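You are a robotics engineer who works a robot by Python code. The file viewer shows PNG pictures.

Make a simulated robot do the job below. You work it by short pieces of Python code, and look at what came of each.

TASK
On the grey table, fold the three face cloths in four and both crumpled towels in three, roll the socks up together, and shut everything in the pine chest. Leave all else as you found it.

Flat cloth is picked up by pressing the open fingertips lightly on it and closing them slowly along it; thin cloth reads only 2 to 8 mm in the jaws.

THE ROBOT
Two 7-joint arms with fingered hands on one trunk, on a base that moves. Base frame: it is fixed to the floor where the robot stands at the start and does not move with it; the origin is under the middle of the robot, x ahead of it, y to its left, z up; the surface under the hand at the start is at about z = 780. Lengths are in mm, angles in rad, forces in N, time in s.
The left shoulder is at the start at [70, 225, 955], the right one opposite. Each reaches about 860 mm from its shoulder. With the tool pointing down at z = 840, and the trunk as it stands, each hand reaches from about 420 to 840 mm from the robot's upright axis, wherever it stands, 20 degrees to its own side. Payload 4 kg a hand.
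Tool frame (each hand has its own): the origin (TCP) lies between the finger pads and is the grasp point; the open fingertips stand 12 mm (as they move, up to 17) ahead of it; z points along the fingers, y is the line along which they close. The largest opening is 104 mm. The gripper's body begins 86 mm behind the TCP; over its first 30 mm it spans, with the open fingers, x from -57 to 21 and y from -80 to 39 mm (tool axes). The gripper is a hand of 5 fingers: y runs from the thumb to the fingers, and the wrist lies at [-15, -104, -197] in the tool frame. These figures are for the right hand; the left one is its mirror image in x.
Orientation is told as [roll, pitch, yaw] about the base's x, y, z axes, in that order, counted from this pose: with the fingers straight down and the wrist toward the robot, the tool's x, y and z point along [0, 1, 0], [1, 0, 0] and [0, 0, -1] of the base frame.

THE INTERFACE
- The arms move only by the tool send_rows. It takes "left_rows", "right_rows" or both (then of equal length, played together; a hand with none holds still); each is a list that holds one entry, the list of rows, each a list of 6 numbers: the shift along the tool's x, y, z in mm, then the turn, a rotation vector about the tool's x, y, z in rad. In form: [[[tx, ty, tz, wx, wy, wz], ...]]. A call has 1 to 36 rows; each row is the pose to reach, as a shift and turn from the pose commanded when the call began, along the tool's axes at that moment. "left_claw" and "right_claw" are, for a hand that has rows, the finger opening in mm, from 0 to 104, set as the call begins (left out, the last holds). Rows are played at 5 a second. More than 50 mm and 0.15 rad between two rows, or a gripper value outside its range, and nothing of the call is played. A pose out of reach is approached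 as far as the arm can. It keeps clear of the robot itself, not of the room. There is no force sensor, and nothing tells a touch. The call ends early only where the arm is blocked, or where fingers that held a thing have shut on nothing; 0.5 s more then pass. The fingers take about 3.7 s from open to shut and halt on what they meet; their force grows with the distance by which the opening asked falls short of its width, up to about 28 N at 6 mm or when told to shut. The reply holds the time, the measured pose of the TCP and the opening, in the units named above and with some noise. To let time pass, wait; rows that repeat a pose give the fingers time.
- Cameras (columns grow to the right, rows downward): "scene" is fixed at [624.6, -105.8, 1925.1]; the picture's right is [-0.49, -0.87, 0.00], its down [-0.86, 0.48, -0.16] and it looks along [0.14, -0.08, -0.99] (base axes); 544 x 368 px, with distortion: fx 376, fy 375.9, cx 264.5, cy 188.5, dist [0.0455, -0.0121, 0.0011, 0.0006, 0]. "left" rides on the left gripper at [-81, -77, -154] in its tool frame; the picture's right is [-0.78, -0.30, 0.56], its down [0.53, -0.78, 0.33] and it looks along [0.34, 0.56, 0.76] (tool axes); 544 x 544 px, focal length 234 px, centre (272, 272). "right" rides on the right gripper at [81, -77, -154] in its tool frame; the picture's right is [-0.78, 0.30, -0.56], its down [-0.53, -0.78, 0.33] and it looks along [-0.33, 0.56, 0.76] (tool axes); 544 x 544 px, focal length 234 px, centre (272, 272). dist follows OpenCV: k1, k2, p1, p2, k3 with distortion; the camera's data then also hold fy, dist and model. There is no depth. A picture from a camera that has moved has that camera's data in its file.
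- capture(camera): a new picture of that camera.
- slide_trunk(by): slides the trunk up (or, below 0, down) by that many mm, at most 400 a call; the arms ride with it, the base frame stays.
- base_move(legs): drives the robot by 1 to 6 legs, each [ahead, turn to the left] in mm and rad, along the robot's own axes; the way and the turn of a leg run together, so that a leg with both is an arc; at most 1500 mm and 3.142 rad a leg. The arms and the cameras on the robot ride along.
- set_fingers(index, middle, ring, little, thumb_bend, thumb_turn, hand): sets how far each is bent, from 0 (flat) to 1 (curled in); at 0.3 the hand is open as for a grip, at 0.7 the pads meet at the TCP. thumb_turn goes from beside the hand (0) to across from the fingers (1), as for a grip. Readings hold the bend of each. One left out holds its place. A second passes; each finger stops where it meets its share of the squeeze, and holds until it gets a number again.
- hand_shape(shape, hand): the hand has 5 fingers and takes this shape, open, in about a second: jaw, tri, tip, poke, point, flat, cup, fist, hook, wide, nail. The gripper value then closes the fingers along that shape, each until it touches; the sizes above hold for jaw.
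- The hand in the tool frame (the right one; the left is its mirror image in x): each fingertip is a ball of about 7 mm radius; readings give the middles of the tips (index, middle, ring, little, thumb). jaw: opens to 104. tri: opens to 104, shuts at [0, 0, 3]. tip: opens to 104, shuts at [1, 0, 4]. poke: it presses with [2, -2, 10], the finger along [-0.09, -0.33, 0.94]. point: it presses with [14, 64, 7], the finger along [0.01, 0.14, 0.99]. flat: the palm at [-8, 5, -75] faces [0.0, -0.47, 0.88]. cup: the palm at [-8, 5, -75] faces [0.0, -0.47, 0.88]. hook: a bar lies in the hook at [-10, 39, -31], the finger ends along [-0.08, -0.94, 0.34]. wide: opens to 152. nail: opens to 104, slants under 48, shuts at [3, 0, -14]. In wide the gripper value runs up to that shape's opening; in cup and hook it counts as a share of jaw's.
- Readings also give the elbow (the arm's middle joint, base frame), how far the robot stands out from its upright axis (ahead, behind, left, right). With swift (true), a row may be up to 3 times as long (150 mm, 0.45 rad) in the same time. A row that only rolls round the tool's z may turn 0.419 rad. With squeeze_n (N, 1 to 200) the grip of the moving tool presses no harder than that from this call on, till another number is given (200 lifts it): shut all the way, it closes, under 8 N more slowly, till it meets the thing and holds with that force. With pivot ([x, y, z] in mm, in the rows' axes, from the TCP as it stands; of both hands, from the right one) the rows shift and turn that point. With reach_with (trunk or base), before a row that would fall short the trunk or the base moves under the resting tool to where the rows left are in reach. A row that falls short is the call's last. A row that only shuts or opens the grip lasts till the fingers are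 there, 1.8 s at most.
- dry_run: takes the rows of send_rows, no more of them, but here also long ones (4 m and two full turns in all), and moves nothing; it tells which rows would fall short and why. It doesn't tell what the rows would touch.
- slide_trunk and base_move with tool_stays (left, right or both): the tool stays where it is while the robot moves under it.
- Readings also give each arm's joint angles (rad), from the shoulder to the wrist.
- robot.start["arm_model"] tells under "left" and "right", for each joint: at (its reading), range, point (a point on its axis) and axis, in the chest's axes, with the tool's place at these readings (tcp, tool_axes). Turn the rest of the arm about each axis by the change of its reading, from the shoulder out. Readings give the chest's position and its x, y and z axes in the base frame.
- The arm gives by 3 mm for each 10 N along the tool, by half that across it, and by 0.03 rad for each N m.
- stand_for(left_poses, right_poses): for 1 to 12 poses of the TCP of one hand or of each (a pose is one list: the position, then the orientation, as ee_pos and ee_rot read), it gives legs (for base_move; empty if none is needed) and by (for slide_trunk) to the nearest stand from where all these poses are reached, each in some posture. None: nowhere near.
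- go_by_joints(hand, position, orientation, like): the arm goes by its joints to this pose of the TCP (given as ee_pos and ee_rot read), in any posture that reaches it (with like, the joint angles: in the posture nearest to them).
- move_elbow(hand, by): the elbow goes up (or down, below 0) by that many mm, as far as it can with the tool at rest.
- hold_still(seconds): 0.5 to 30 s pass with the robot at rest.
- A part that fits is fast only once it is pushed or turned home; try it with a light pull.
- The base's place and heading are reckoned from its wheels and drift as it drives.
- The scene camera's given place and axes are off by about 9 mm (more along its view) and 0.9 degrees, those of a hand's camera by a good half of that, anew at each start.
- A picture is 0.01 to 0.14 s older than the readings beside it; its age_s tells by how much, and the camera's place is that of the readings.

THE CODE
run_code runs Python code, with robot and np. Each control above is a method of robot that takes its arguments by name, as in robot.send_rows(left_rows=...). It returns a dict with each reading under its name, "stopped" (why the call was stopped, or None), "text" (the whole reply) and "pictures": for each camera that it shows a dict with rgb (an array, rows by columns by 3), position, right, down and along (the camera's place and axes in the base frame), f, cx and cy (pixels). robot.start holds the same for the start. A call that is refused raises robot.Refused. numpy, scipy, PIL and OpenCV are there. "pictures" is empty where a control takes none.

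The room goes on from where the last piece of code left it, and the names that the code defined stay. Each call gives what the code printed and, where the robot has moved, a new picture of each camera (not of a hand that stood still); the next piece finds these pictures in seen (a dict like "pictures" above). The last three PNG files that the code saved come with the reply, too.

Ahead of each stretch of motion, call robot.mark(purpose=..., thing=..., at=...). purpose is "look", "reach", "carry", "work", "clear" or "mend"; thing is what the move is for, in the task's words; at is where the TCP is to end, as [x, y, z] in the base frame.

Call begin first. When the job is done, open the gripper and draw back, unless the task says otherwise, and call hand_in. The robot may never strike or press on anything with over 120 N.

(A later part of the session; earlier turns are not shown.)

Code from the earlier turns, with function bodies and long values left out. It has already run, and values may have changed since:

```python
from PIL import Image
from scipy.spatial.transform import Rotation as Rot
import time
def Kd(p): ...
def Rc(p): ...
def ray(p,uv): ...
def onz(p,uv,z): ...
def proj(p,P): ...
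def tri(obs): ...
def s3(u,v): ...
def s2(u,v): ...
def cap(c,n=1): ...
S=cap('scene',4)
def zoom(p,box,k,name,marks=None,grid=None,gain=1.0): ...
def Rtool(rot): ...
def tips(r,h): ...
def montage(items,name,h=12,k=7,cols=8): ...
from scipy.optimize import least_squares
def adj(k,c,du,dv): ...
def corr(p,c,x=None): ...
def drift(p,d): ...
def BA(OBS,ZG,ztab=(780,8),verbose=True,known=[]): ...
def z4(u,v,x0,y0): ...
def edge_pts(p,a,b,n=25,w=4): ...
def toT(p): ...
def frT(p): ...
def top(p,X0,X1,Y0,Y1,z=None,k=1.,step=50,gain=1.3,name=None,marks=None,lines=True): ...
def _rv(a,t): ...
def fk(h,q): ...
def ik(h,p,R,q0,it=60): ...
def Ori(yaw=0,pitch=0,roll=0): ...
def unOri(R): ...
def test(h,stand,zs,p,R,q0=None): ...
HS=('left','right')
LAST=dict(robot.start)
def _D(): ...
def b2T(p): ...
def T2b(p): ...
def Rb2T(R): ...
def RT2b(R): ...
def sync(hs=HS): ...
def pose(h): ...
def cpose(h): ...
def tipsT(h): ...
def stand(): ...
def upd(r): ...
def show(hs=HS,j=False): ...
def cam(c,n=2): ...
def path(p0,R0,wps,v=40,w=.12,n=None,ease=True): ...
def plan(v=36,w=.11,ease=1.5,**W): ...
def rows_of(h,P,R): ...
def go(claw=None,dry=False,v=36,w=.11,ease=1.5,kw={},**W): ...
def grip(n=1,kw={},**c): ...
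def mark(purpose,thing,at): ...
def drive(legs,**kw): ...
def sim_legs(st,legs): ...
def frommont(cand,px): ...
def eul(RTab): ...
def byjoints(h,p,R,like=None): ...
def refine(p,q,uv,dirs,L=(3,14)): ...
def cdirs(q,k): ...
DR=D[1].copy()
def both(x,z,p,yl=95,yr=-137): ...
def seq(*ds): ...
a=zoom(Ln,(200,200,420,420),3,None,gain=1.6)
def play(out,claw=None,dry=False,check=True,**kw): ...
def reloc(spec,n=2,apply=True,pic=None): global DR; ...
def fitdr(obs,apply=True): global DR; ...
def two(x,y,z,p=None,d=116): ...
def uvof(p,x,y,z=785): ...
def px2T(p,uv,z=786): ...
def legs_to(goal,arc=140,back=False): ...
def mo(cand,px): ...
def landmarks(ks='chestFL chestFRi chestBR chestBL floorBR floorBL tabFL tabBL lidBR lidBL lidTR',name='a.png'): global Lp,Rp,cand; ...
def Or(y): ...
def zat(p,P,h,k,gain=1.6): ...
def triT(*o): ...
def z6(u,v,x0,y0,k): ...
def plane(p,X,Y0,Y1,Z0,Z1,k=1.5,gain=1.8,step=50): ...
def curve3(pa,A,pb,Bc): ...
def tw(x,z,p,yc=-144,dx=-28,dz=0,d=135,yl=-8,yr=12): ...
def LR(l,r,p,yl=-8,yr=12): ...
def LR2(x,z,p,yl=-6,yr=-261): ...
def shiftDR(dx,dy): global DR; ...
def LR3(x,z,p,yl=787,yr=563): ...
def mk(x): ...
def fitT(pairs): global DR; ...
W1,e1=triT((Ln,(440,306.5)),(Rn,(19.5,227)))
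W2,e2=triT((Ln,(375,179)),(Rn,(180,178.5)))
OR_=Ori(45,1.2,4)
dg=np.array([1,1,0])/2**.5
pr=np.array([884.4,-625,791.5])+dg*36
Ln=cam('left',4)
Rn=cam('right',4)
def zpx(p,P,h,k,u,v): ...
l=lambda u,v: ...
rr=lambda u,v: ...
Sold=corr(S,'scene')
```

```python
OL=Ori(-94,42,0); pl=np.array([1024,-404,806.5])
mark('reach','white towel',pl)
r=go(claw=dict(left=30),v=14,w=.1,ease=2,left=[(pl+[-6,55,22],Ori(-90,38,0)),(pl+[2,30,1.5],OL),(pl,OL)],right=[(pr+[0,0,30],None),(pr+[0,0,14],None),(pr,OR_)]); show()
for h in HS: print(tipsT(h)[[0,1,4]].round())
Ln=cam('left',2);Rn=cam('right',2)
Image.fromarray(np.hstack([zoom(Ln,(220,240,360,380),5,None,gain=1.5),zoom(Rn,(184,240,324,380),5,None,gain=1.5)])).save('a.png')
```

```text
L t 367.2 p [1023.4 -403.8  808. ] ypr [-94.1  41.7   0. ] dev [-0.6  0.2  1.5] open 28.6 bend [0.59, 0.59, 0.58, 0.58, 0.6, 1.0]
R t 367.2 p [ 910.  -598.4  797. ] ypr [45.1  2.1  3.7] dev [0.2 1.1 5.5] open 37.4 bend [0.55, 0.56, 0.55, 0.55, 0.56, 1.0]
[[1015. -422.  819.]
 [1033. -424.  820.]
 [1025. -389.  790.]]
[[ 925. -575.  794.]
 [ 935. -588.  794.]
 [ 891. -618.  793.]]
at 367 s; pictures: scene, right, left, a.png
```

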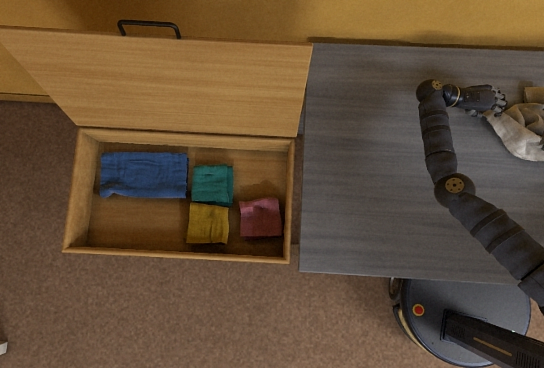

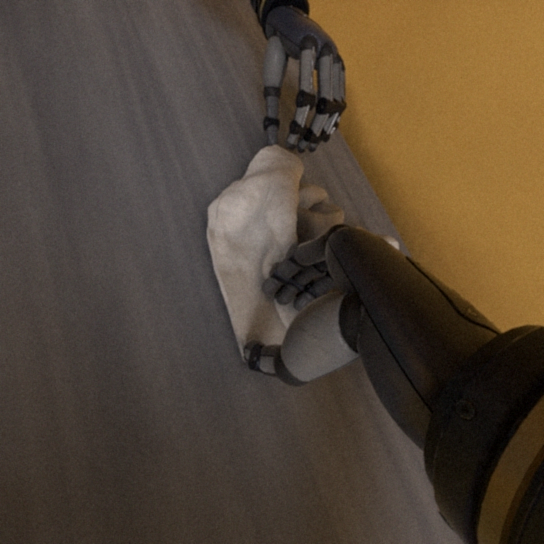

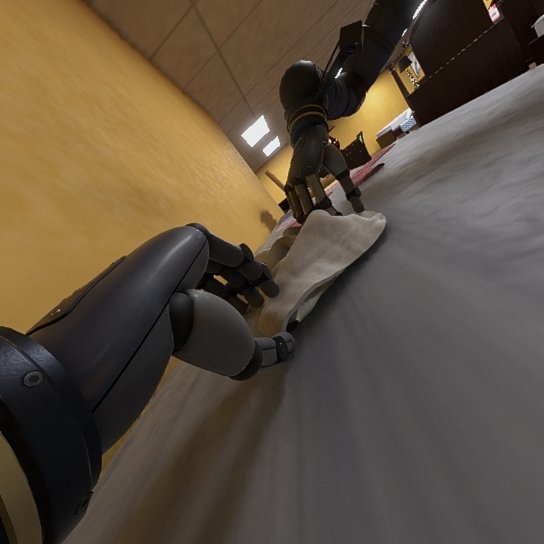

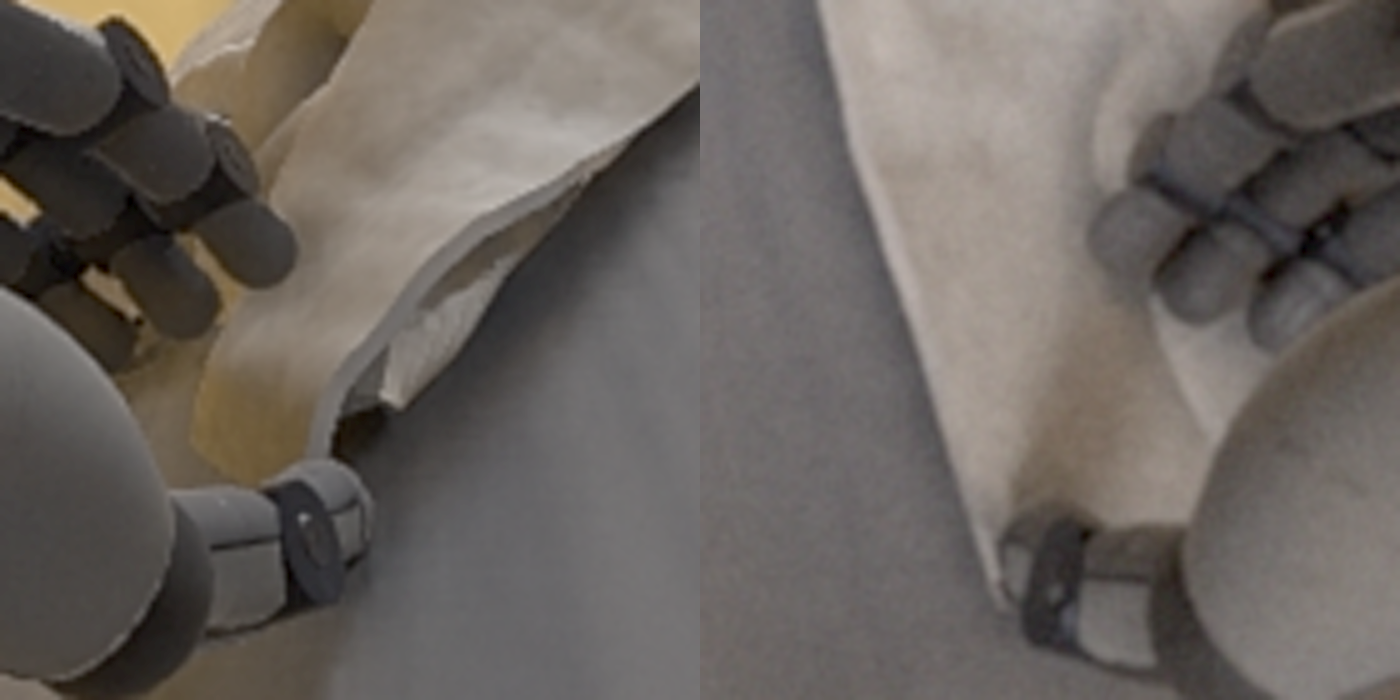

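```python
pr2=np.array([884.4,-625,791.5])+dg*25+[-1,1,0]
mark('mend','white towel',pr2)
r=go(claw=dict(right=30),v=7,ease=1,right=[(pr+[-2,-2,20],None),(pr2+[0,0,16],None),(pr2,OR_)]); show(['right']); print(tipsT('right').round())
Rn=cam('right',2); a=zoom(Rn,(184,240,324,380),4,None,gain=1.5)
mark('work','white towel',pl)
r=grip(n=2,left=0,right=0); show()
for h in HS: print(LAST[h+'_fingertips'])
Ln=cam('left',2);Rn=cam('right',2)
Image.fromarray(np.hstack([a,zoom(Rn,(184,240,324,380),4,None,gain=1.5),zoom(Ln,(220,240,360,380),4,None,gain=1.5)])).save('a.png')
```

```text
STOPPED: stopped in row 4 (right hand): the held thing left the tool; the commanded pose is now the measured one
resync right [ 6.4  4.9 19.4] : [[0.7247, -0.6891, -0.0002], [0.6891, 0.7247, -0.0001], [0.0002, 0.0, 1.0]]
stopped in row 4 (right hand): the held thing left the tool; the commanded pose is now the measured one
Traceback (most recent call last):
  File "code94", line 4, in <module>
    r=go(claw=dict(right=30),v=7,ease=1,right=[(pr+[-2,-2,20],None),(pr2+[0,0,16],None),(pr2,OR_)]); show(['right']); print(tipsT('right').round())
  File "code8", line 82, in go
    def go(claw=None,dry=False,v=36,w=.11,ease=1.5,kw={},**W): return play(plan(v,w,ease,**W),claw,dry,**kw)
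                                                                      ~~~~^^^^^^^^^^^^^^^^^^^^^^^^^^^^^^^^^^
  File "code30", line 15, in play
    if bad: raise RuntimeError('stopped: %s'%r['stopped'])
            ^^^^^^^^^^^^^^^^^^^^^^^^^^^^^^^^^^^^^^^^^^^^^^
RuntimeError: stopped: stopped in row 4 (right hand): the held thing left the tool; the commanded pose is now the measured one
at 368 s; pictures: scene, right
```

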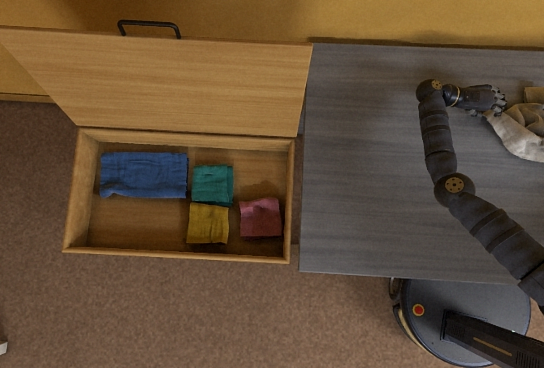

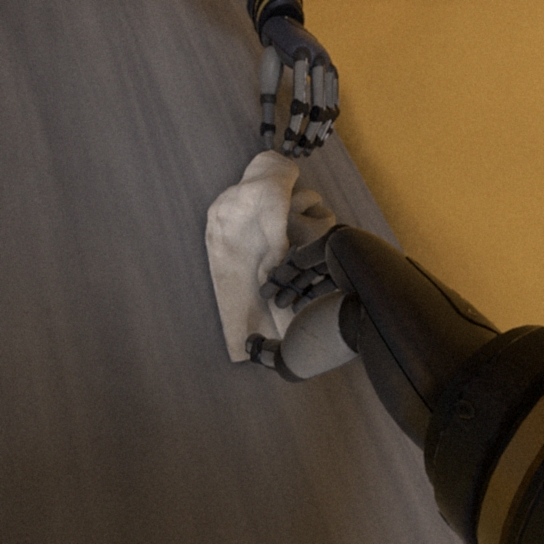

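```python
Rn=cam('right',2); c1=px2T(Rn,(231,362),785); print(c1)
pr2=np.array([c1[0],c1[1],791.5])+dg*25+[-1,1,0]
r=go(claw=dict(right=30),v=7,ease=1,right=[(pr2+[0,0,14],OR_),(pr2,OR_)]); show(['right']); print(tipsT('right').round())
Rn=cam('right',2); a=zoom(Rn,(184,240,324,380),4,None,gain=1.5)
mark('work','white towel',pl)
r=grip(n=2,left=0,right=0); show()
for h in HS: print(LAST[h+'_fingertips'])
Ln=cam('left',2);Rn=cam('right',2)
Image.fromarray(np.hstack([a,zoom(Rn,(184,240,324,380),4,None,gain=1.5),zoom(Ln,(220,240,360,380),4,None,gain=1.5)])).save('a.png')
```

```text
[ 878.5 -622.8  785. ]
R t 369.4 p [ 895.8 -603.4  794.9] ypr [45.   1.7  3.8] dev [0.6 0.8 3.4] open 28.2 bend [0.58, 0.59, 0.59, 0.59, 0.59, 1.0]
[[ 907. -583.  792.]
 [ 919. -595.  791.]
 [ 931. -607.  794.]
 [ 944. -617.  806.]
 [ 880. -621.  790.]]
L t 371.7 p [1023.7 -403.5  807.5] ypr [-94.   41.7   0. ] dev [-0.3  0.5  1. ] open 0.0 bend [0.66, 0.71, 0.71, 0.71, 0.7, 1.0]
R t 371.7 p [ 895.6 -602.6  794.1] ypr [45.1  1.5  3.8] dev [0.5 1.5 2.6] open 0.0 bend [0.71, 0.72, 0.73, 0.72, 0.7, 1.0]
[[-8.1, 8.0, 6.0], [10.2, 1.9, 3.7], [26.7, 1.7, 1.9], [42.6, 3.8, -12.2], [-0.4, 1.1, 2.6]]
[[6.5, -0.1, 3.1], [-12.5, 0.7, 3.1], [-26.9, -4.0, -2.3], [-41.4, 1.2, -11.8], [-1.8, 3.2, 0.4]]
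at 372 s; pictures: scene, right, left, a.png
```

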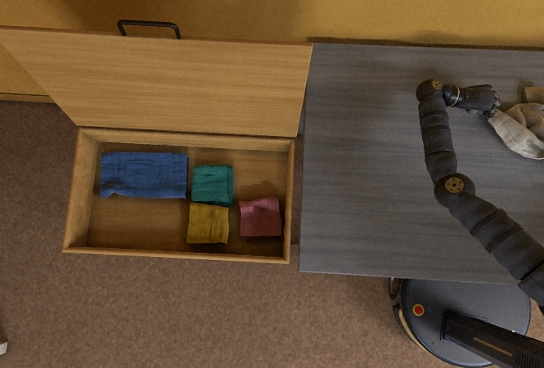

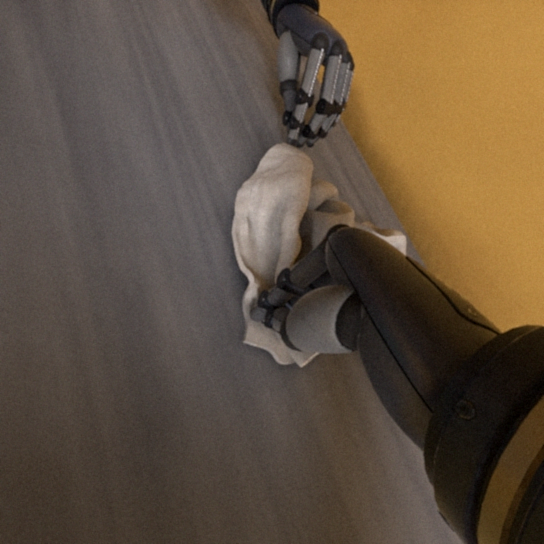

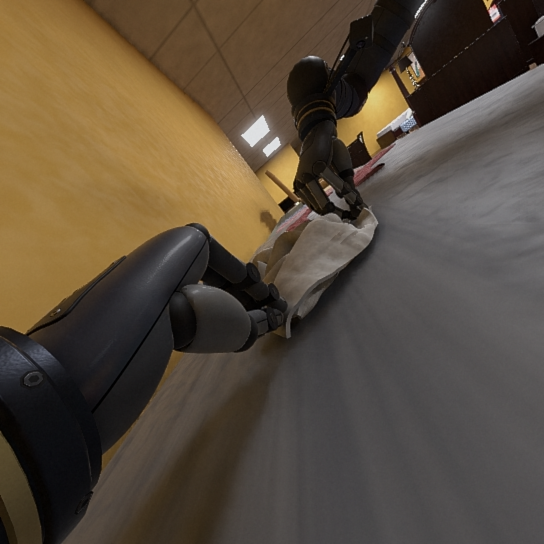

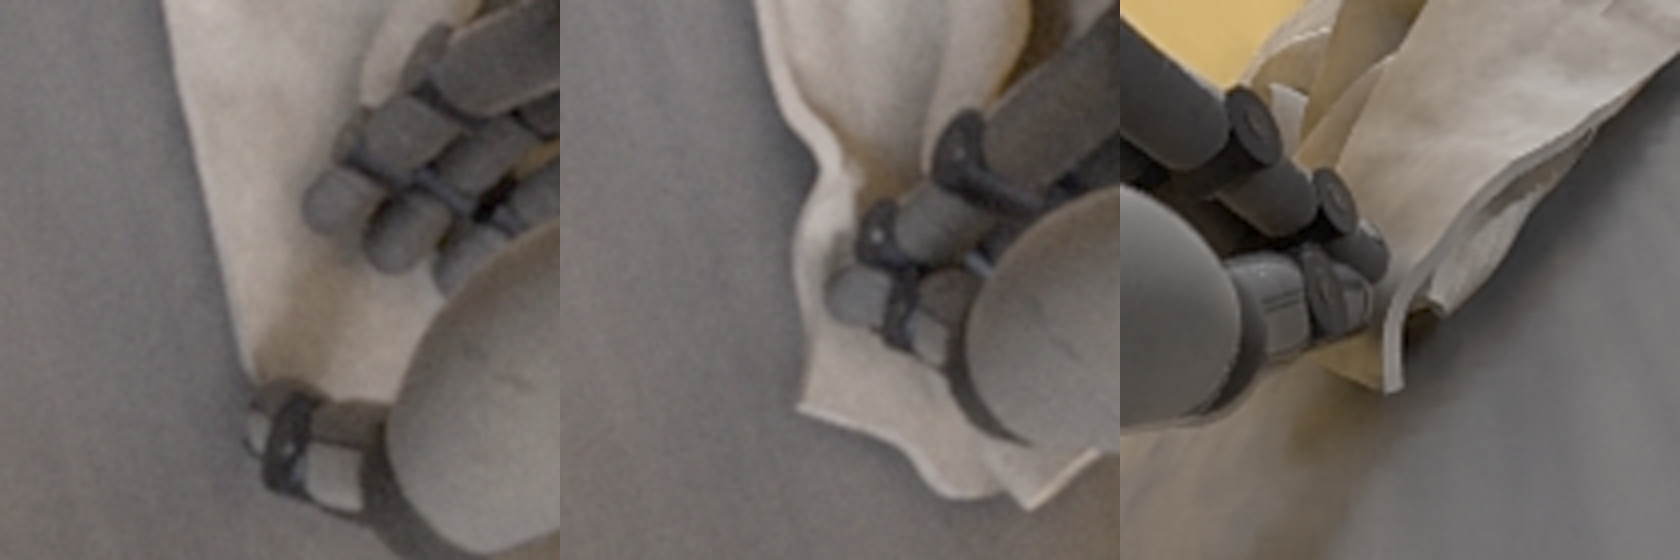

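```python
mark('mend','white towel',pl+[0,25,45])
r=go(v=12,ease=1.5,left=[(pl+[0,6,18],None)],right=[(pr2+[0,0,25],None)])
r=go(claw=dict(left=44,right=44),v=12,w=.12,ease=1.5,left=[(pl+[-5,25,50],Ori(-94,12,0))],right=[(pr2+[-12,-12,55],None)]); show()
Ln=cam('left',3);Rn=cam('right',3);Sn=cam('scene',3)
Image.fromarray(np.hstack([top(p,830,1100,-690,-350,k=2.2,z=790,gain=1.3,step=20) for p in (Ln,Rn)])).save('a.png')
Image.fromarray(np.hstack([zat(Ln,[1020,-410,800],70,5,1.4),zat(Rn,[900,-610,790],70,5,1.4)])).save('b.png')
```

```text
L t 375.1 p [1018.6 -378.6  858. ] ypr [-94.2  11.8   0.2] dev [-0.4  0.4  1.5] open 43.5 bend [0.54, 0.53, 0.53, 0.53, 0.54, 1.0]
R t 375.1 p [ 883.4 -616.   846.8] ypr [44.9  1.3  4. ] dev [0.3 0.1 0.3] open 43.2 bend [0.52, 0.53, 0.53, 0.53, 0.53, 1.0]
at 375 s; pictures: scene, right, left, a.png, b.png
```

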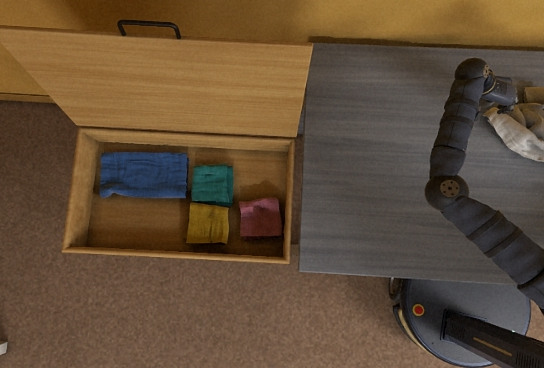

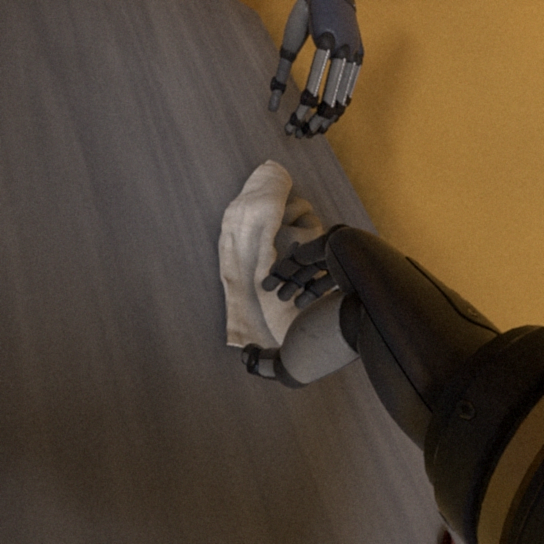

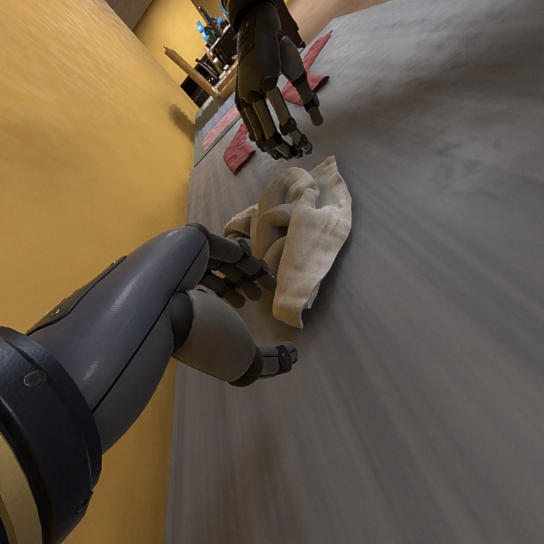

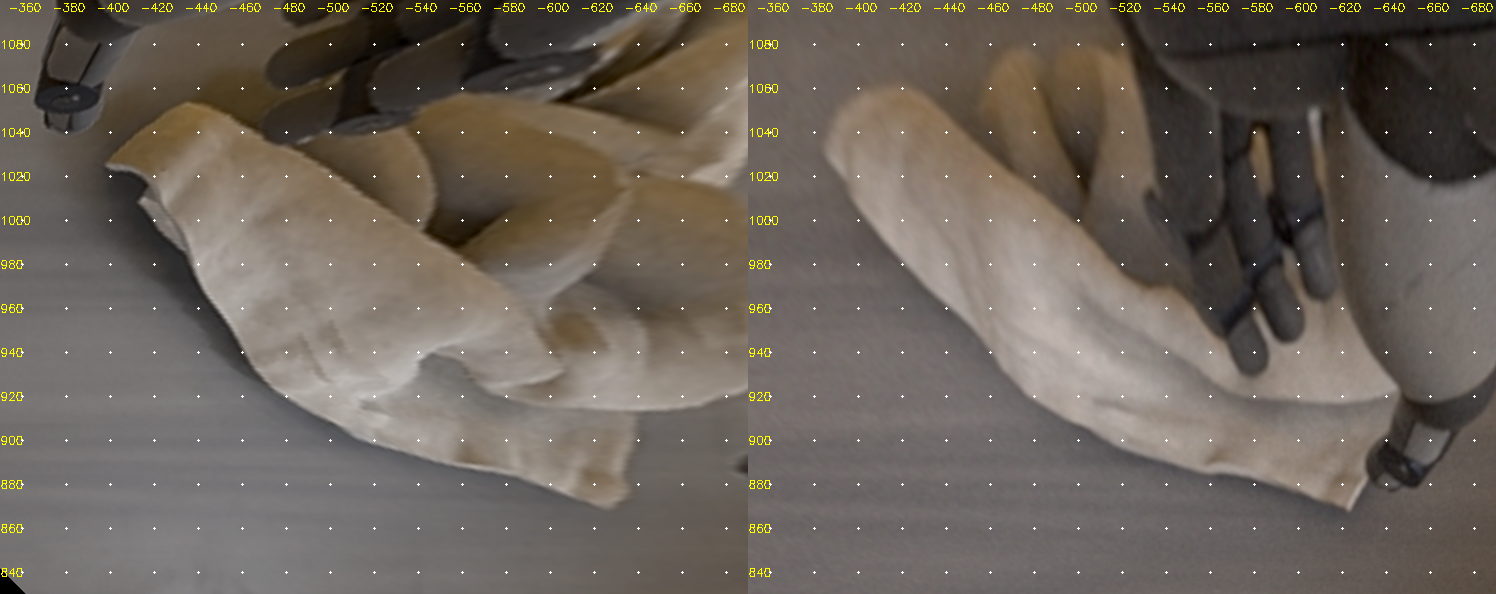

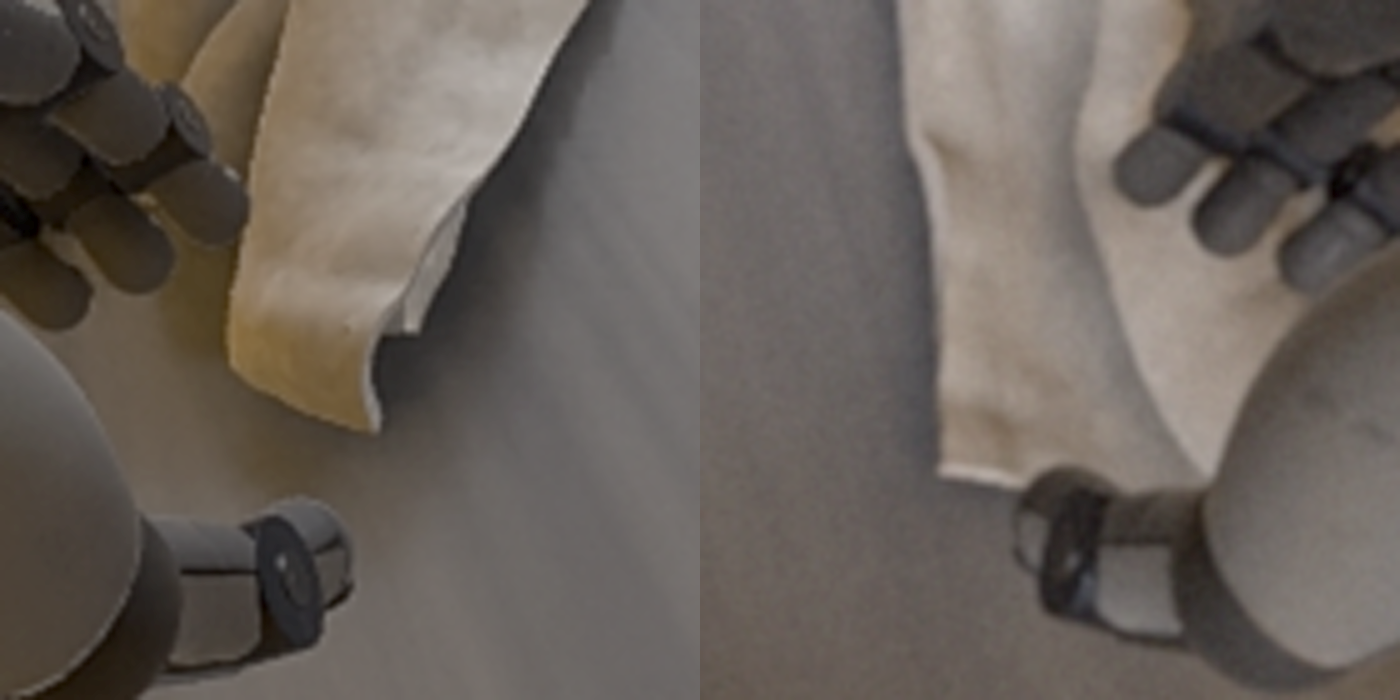

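```python
OL=Ori(-40,45,0); dl=np.array([.766,-.643,0]); pl=np.array([1025,-411.4,806.5])
OR_=Ori(68,1.8,1); dr_=np.array([np.cos(np.radians(68)),np.sin(np.radians(68)),0]); pr=np.array([879,-617,791])+25.5*dr_
mark('reach','white towel',pl)
r=go(claw=dict(left=28,right=36),v=12,w=.11,ease=2,left=[(pl-42*dl+[0,0,25],Ori(-48,38,0)),(pl-26*dl+[0,0,2],OL),(pl-12*dl,OL)],right=[(pr+[0,-3,38],None),(pr+[0,0,20],OR_),(pr,OR_)]); show()
for h in HS: print(tipsT(h)[[0,1,4]].round())
Ln=cam('left',2);Rn=cam('right',2)
Image.fromarray(np.hstack([zoom(Ln,(220,250,350,380),6,None,gain=1.6),zoom(Rn,(194,250,324,380),6,None,gain=1.5)])).save('a.png')
```

```text
L t 378.6 p [1015.1 -403.4  808.3] ypr [-40.1  44.7   0.2] dev [-0.7  0.3  1.8] open 25.8 bend [0.59, 0.59, 0.59, 0.59, 0.6, 1.0]
R t 378.6 p [ 888.8 -592.5  794.9] ypr [68.   1.7  0.7] dev [0.2 0.8 3.9] open 34.7 bend [0.56, 0.56, 0.57, 0.56, 0.57, 1.0]
[[1025. -419.  820.]
 [1036. -407.  820.]
 [1004. -395.  791.]]
[[ 893. -567.  791.]
 [ 908. -574.  792.]
 [ 879. -616.  792.]]
at 379 s; pictures: scene, right, left, a.png
```

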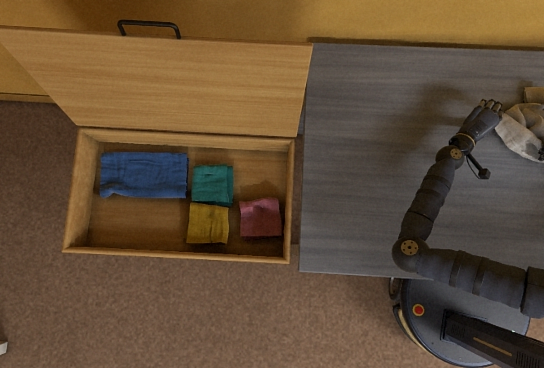

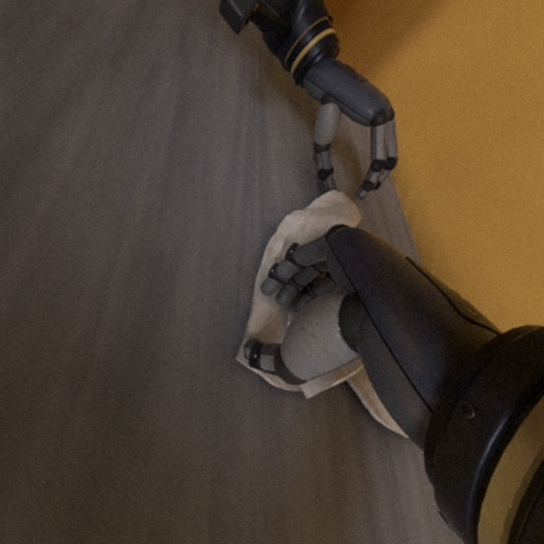

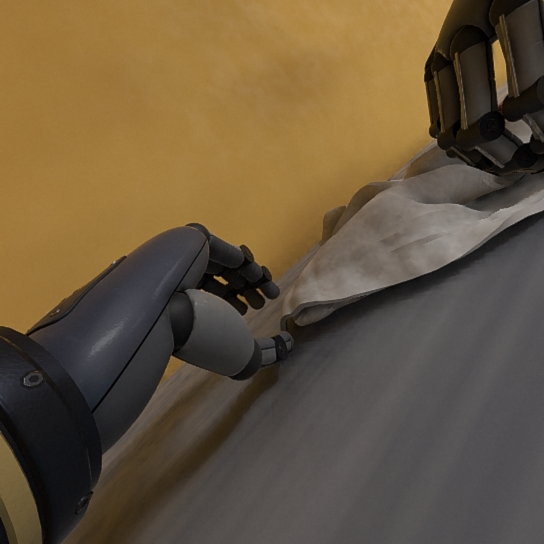

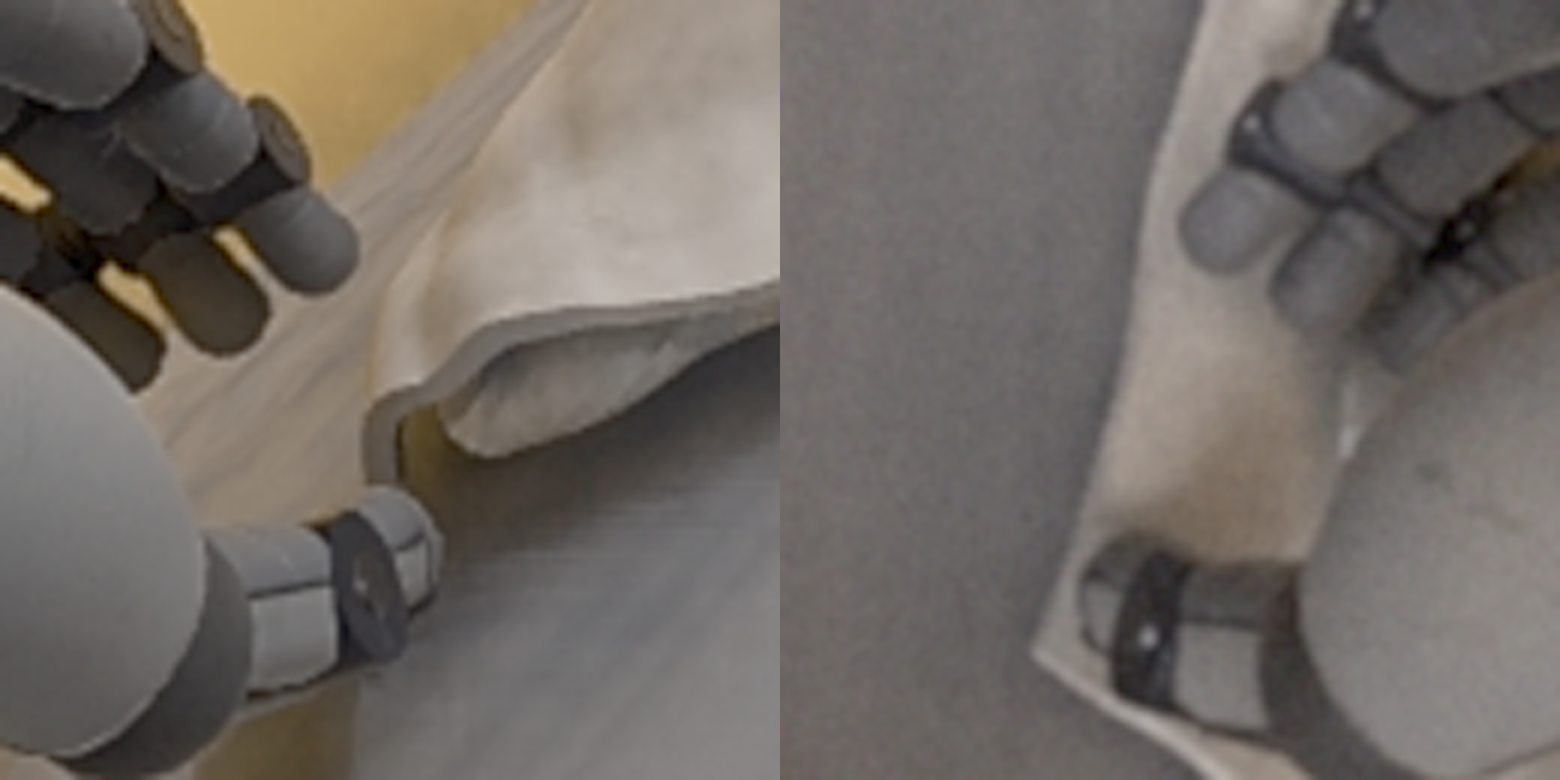

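```python
Lo=Ln
ms=[proj(Ln,frT(p)) for p in [(1004,-395,791),(1015,-403,790),(1022,-409,790),(1027,-414,798),(1024,-396,790),(1008,-410,795),(1052,-428,790)]]
print(np.round(ms,1)); zoom(Ln,(260,285,330,355),12,'a.png',marks=ms,gain=1.8,grid=10);
```

```text
[[282.8 340.5]
 [284.9 331.9]
 [286.4 325.8]
 [282.3 314.1]
 [274.5 336.5]
 [290.9 322. ]
 [286.9 309. ]]
at 379 s; pictures: a.png
```

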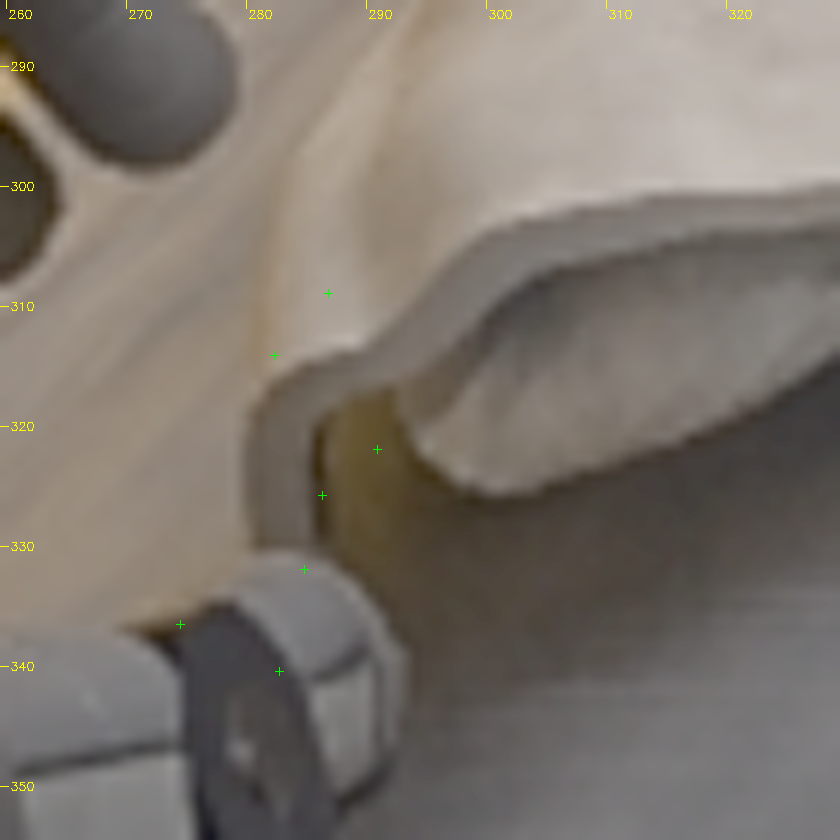

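```python
lf=np.array([.643,.766,0]); c0=cpose('left')[0]
r=go(v=5,ease=1,left=[(c0-6*lf+4*dl,None),(c0-6*lf+21*dl,None),(c0+3*lf+24*dl,None)]); show(['left']); print(tipsT('left')[[0,1,4]].round())
Ln=cam('left',2); zoom(Ln,(240,265,350,375),7,'a.png',gain=1.8);
```

```text
L t 380.6 p [1035.6 -416.8  807.1] ypr [-40.2  44.7   0.1] dev [-0.5 -0.   0.6] open 25.8 bend [0.59, 0.59, 0.59, 0.59, 0.6, 1.0]
[[1045. -433.  819.]
 [1057. -420.  819.]
 [1025. -408.  790.]]
at 381 s; pictures: scene, right, left, a.png
```

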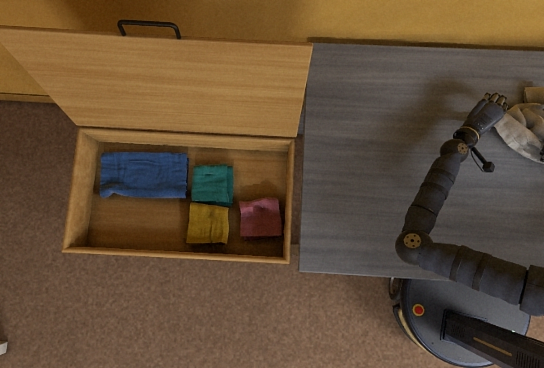

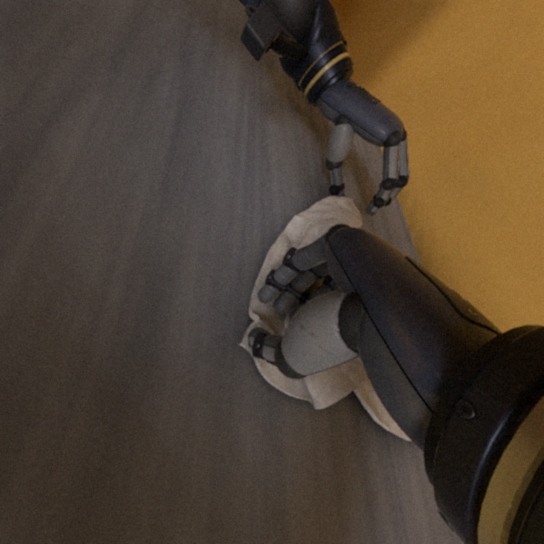

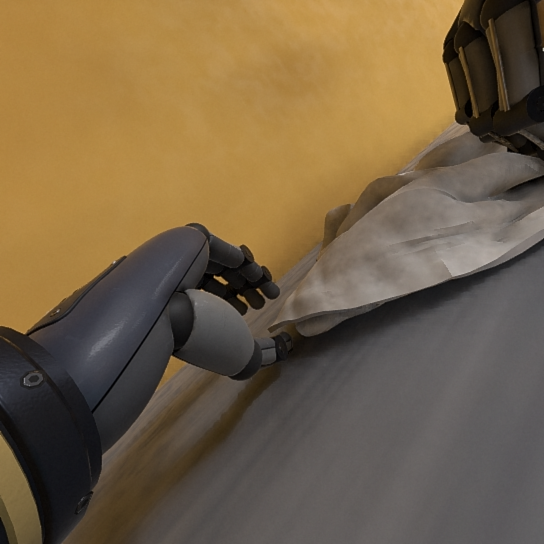

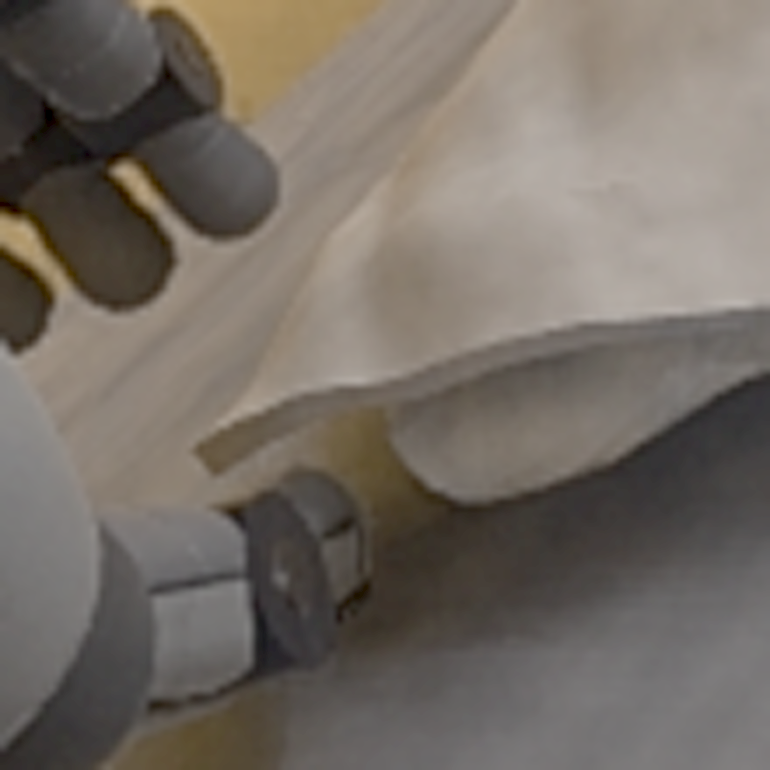

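```python
show(['right']); c0=cpose('left')[0]
mark('work','white towel',c0+6*dl)
r=go(v=5,ease=.5,left=[(c0+6*dl-1*lf,None)])
r=grip(n=2,left=0,right=0); show()
for h in HS: print(LAST[h+'_fingertips'])
Ln=cam('left',2);Rn=cam('right',2)
Image.fromarray(np.hstack([zoom(Ln,(230,255,360,385),6,None,gain=1.8),zoom(Rn,(194,255,324,385),6,None,gain=1.5)])).save('a.png')
```

```text
R t 380.6 p [ 889.  -591.   794.5] ypr [68.3  2.1  0.7] dev [0.4 2.4 3.5] open 22.8 bend [0.62, 0.62, 0.65, 0.66, 0.61, 1.0]
L t 383.5 p [1039.1 -420.7  807.7] ypr [-40.1  44.7   0.1] dev [-1.   0.8  1.2] open 0.0 bend [0.66, 0.72, 0.72, 0.72, 0.7, 1.0]
R t 383.5 p [ 888.9 -591.4  794.3] ypr [68.3  2.   0.7] dev [0.3 2.  3.3] open 3.7 bend [0.67, 0.71, 0.71, 0.71, 0.69, 1.0]
[[-6.2, 6.4, 5.3], [8.5, 0.6, 4.3], [27.1, -0.7, 0.4], [42.9, 1.9, -12.1], [0.4, -3.5, 2.2]]
[[7.3, 11.1, 3.7], [-10.3, 4.6, 2.0], [-28.0, 2.7, -0.4], [-42.9, 4.8, -11.4], [1.8, -1.6, 0.0]]
at 384 s; pictures: scene, right, left, a.png
```

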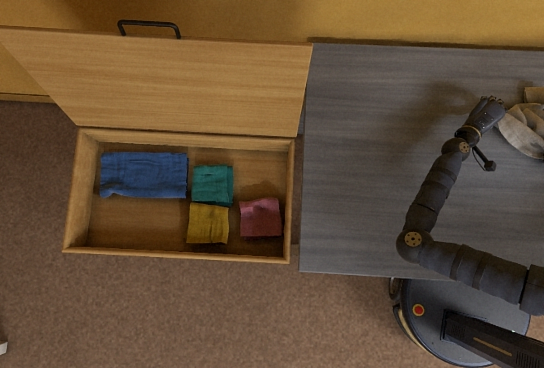

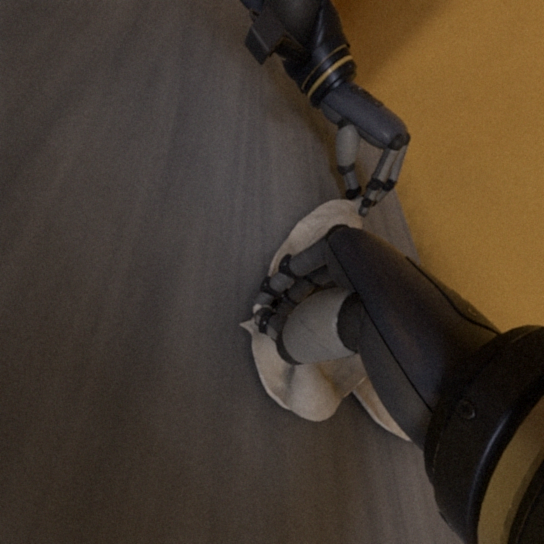

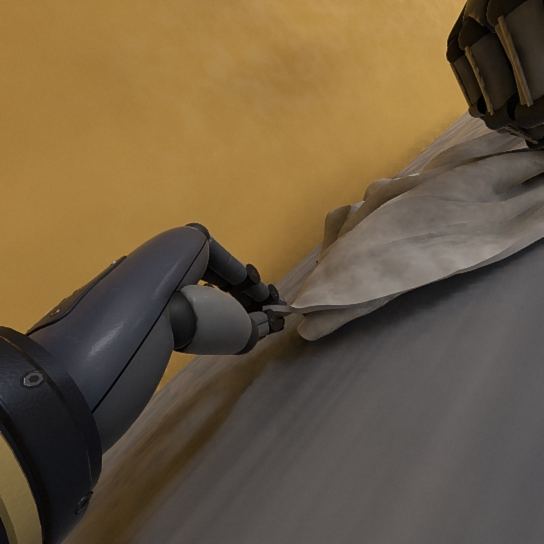

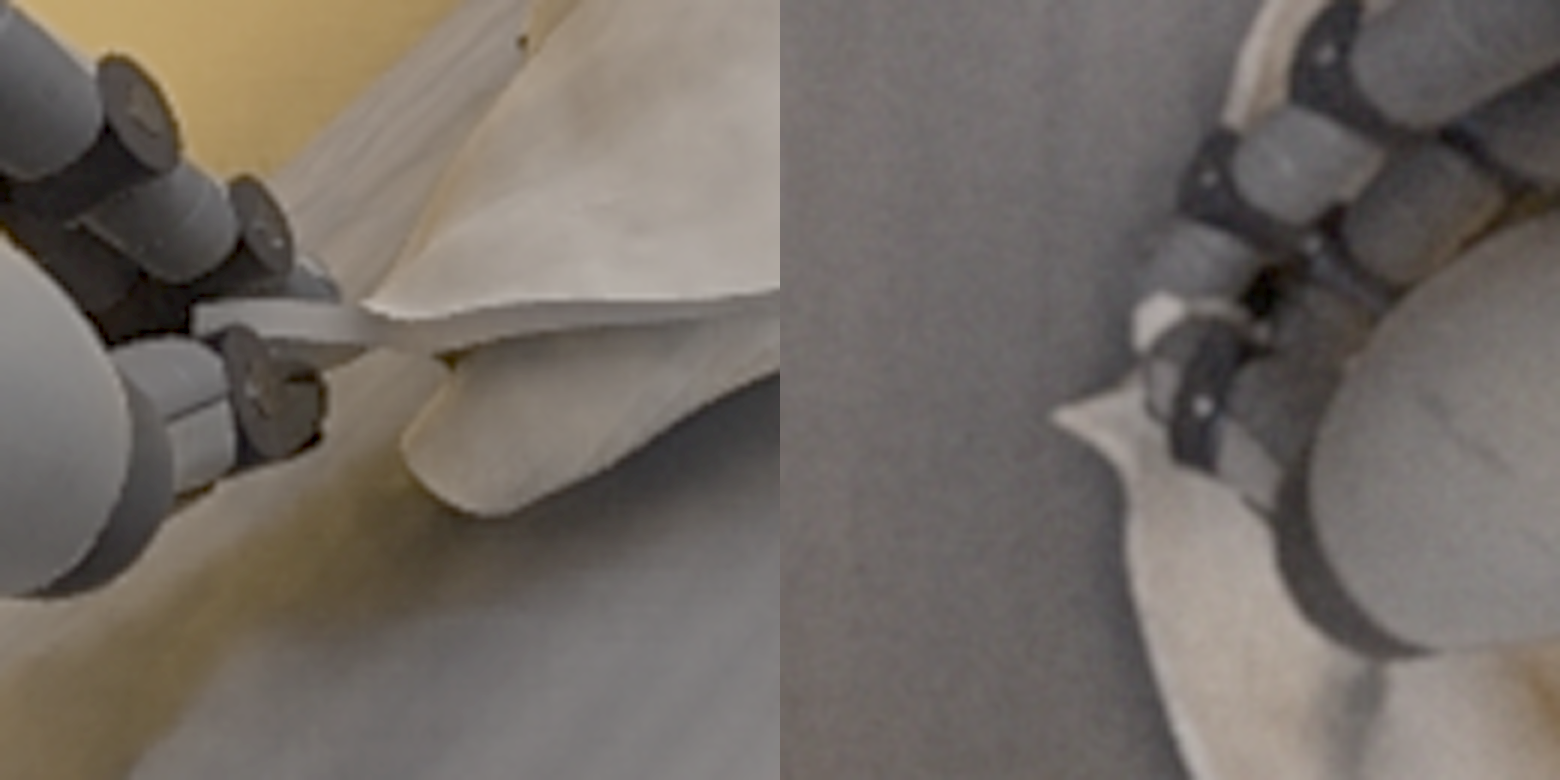

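```python
mark('work','white towel',(930,-385,1000))
l0=cpose('left')[0]; r0_=cpose('right')[0]
r=go(v=14,ease=3,left=[(l0+[-12,5,50],None),((925,-385,1000),Ori(-25,20,-3))],right=[(r0_+[0,-5,50],None),((905,-615,1000),Ori(50,8,3))]); show()
time.sleep(1);Ln=cam('left',1);Rn=cam('right',1)
Image.fromarray(np.hstack([zoom(Ln,(220,100,544,470),2.2,None,gain=1.6),zoom(Rn,(40,60,364,430),2.2,None,gain=1.5)])).save('a.png')
```

```text
L t 388.6 p [ 924.6 -385.4 1000.9] ypr [-25.4  20.1  -2.8] dev [-0.4 -0.4  0.9] open 0.0 bend [0.66, 0.72, 0.72, 0.72, 0.7, 1.0]
R t 388.6 p [ 905.  -614.2 1000. ] ypr [50.2  7.9  3.1] dev [0.  0.8 0. ] open 3.4 bend [0.66, 0.71, 0.71, 0.71, 0.69, 1.0]
at 390 s; pictures: scene, right, left, a.png
```

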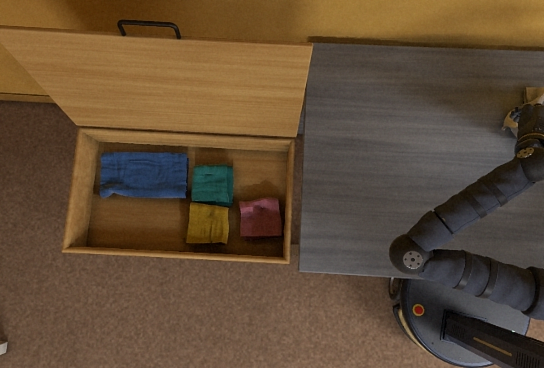

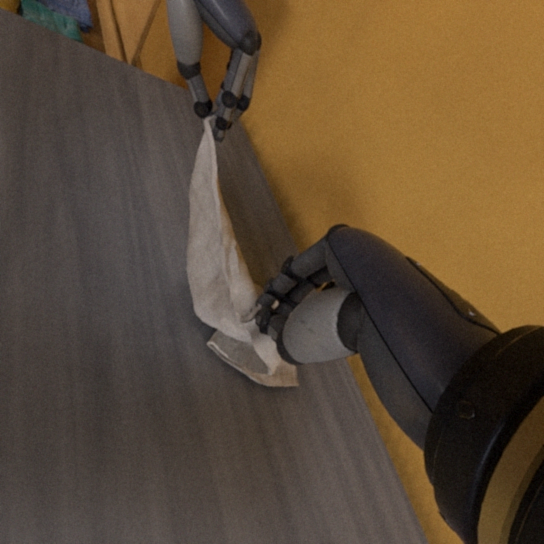

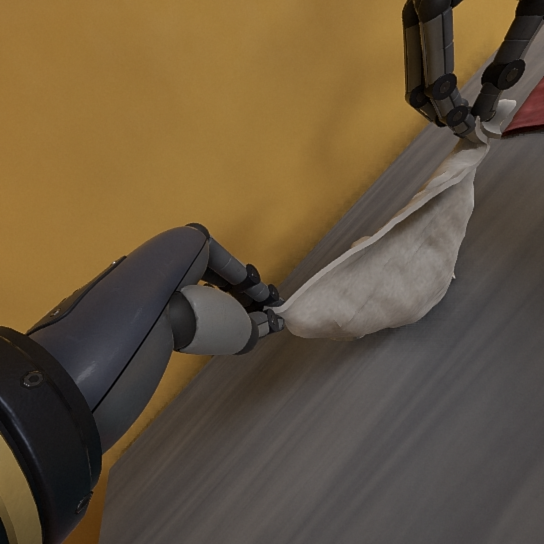

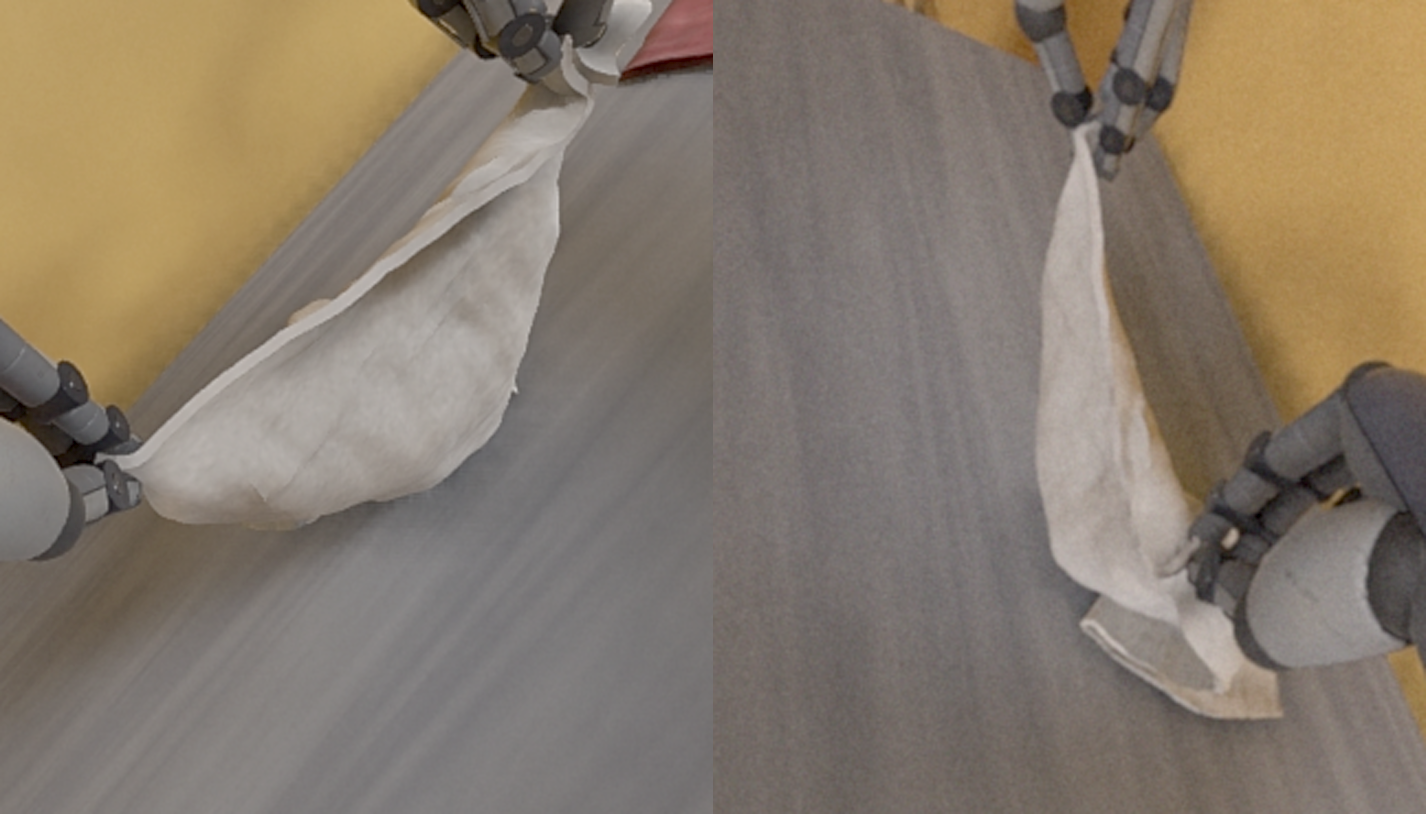

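```python
mark('work','white towel',(930,-440,1325))
r=go(v=20,ease=2.5,left=[((935,-440,1135),Ori(-20,15,-3))],right=[((935,-673,1135),Ori(50,8,3))])
r=upd(robot.slide_trunk(by=190)); sync(); show()
time.sleep(2);Ln=cam('left',1);Rn=cam('right',1)
Image.fromarray(np.hstack([zoom(Ln,(220,100,544,470),2.2,None,gain=1.6),zoom(Rn,(40,60,364,430),2.2,None,gain=1.5)])).save('a.png')
```

```text
L t 395.0 p [ 936.1 -441.1 1324.6] ypr [-20.2  15.   -3. ] dev [0. 0. 0.] open 0.0 bend [0.66, 0.72, 0.72, 0.72, 0.7, 1.0]
R t 395.0 p [ 935.5 -672.2 1323.9] ypr [50.2  7.9  3.1] dev [0. 0. 0.] open 3.4 bend [0.66, 0.71, 0.71, 0.71, 0.69, 1.0]
at 397 s; pictures: scene, right, left, a.png
```

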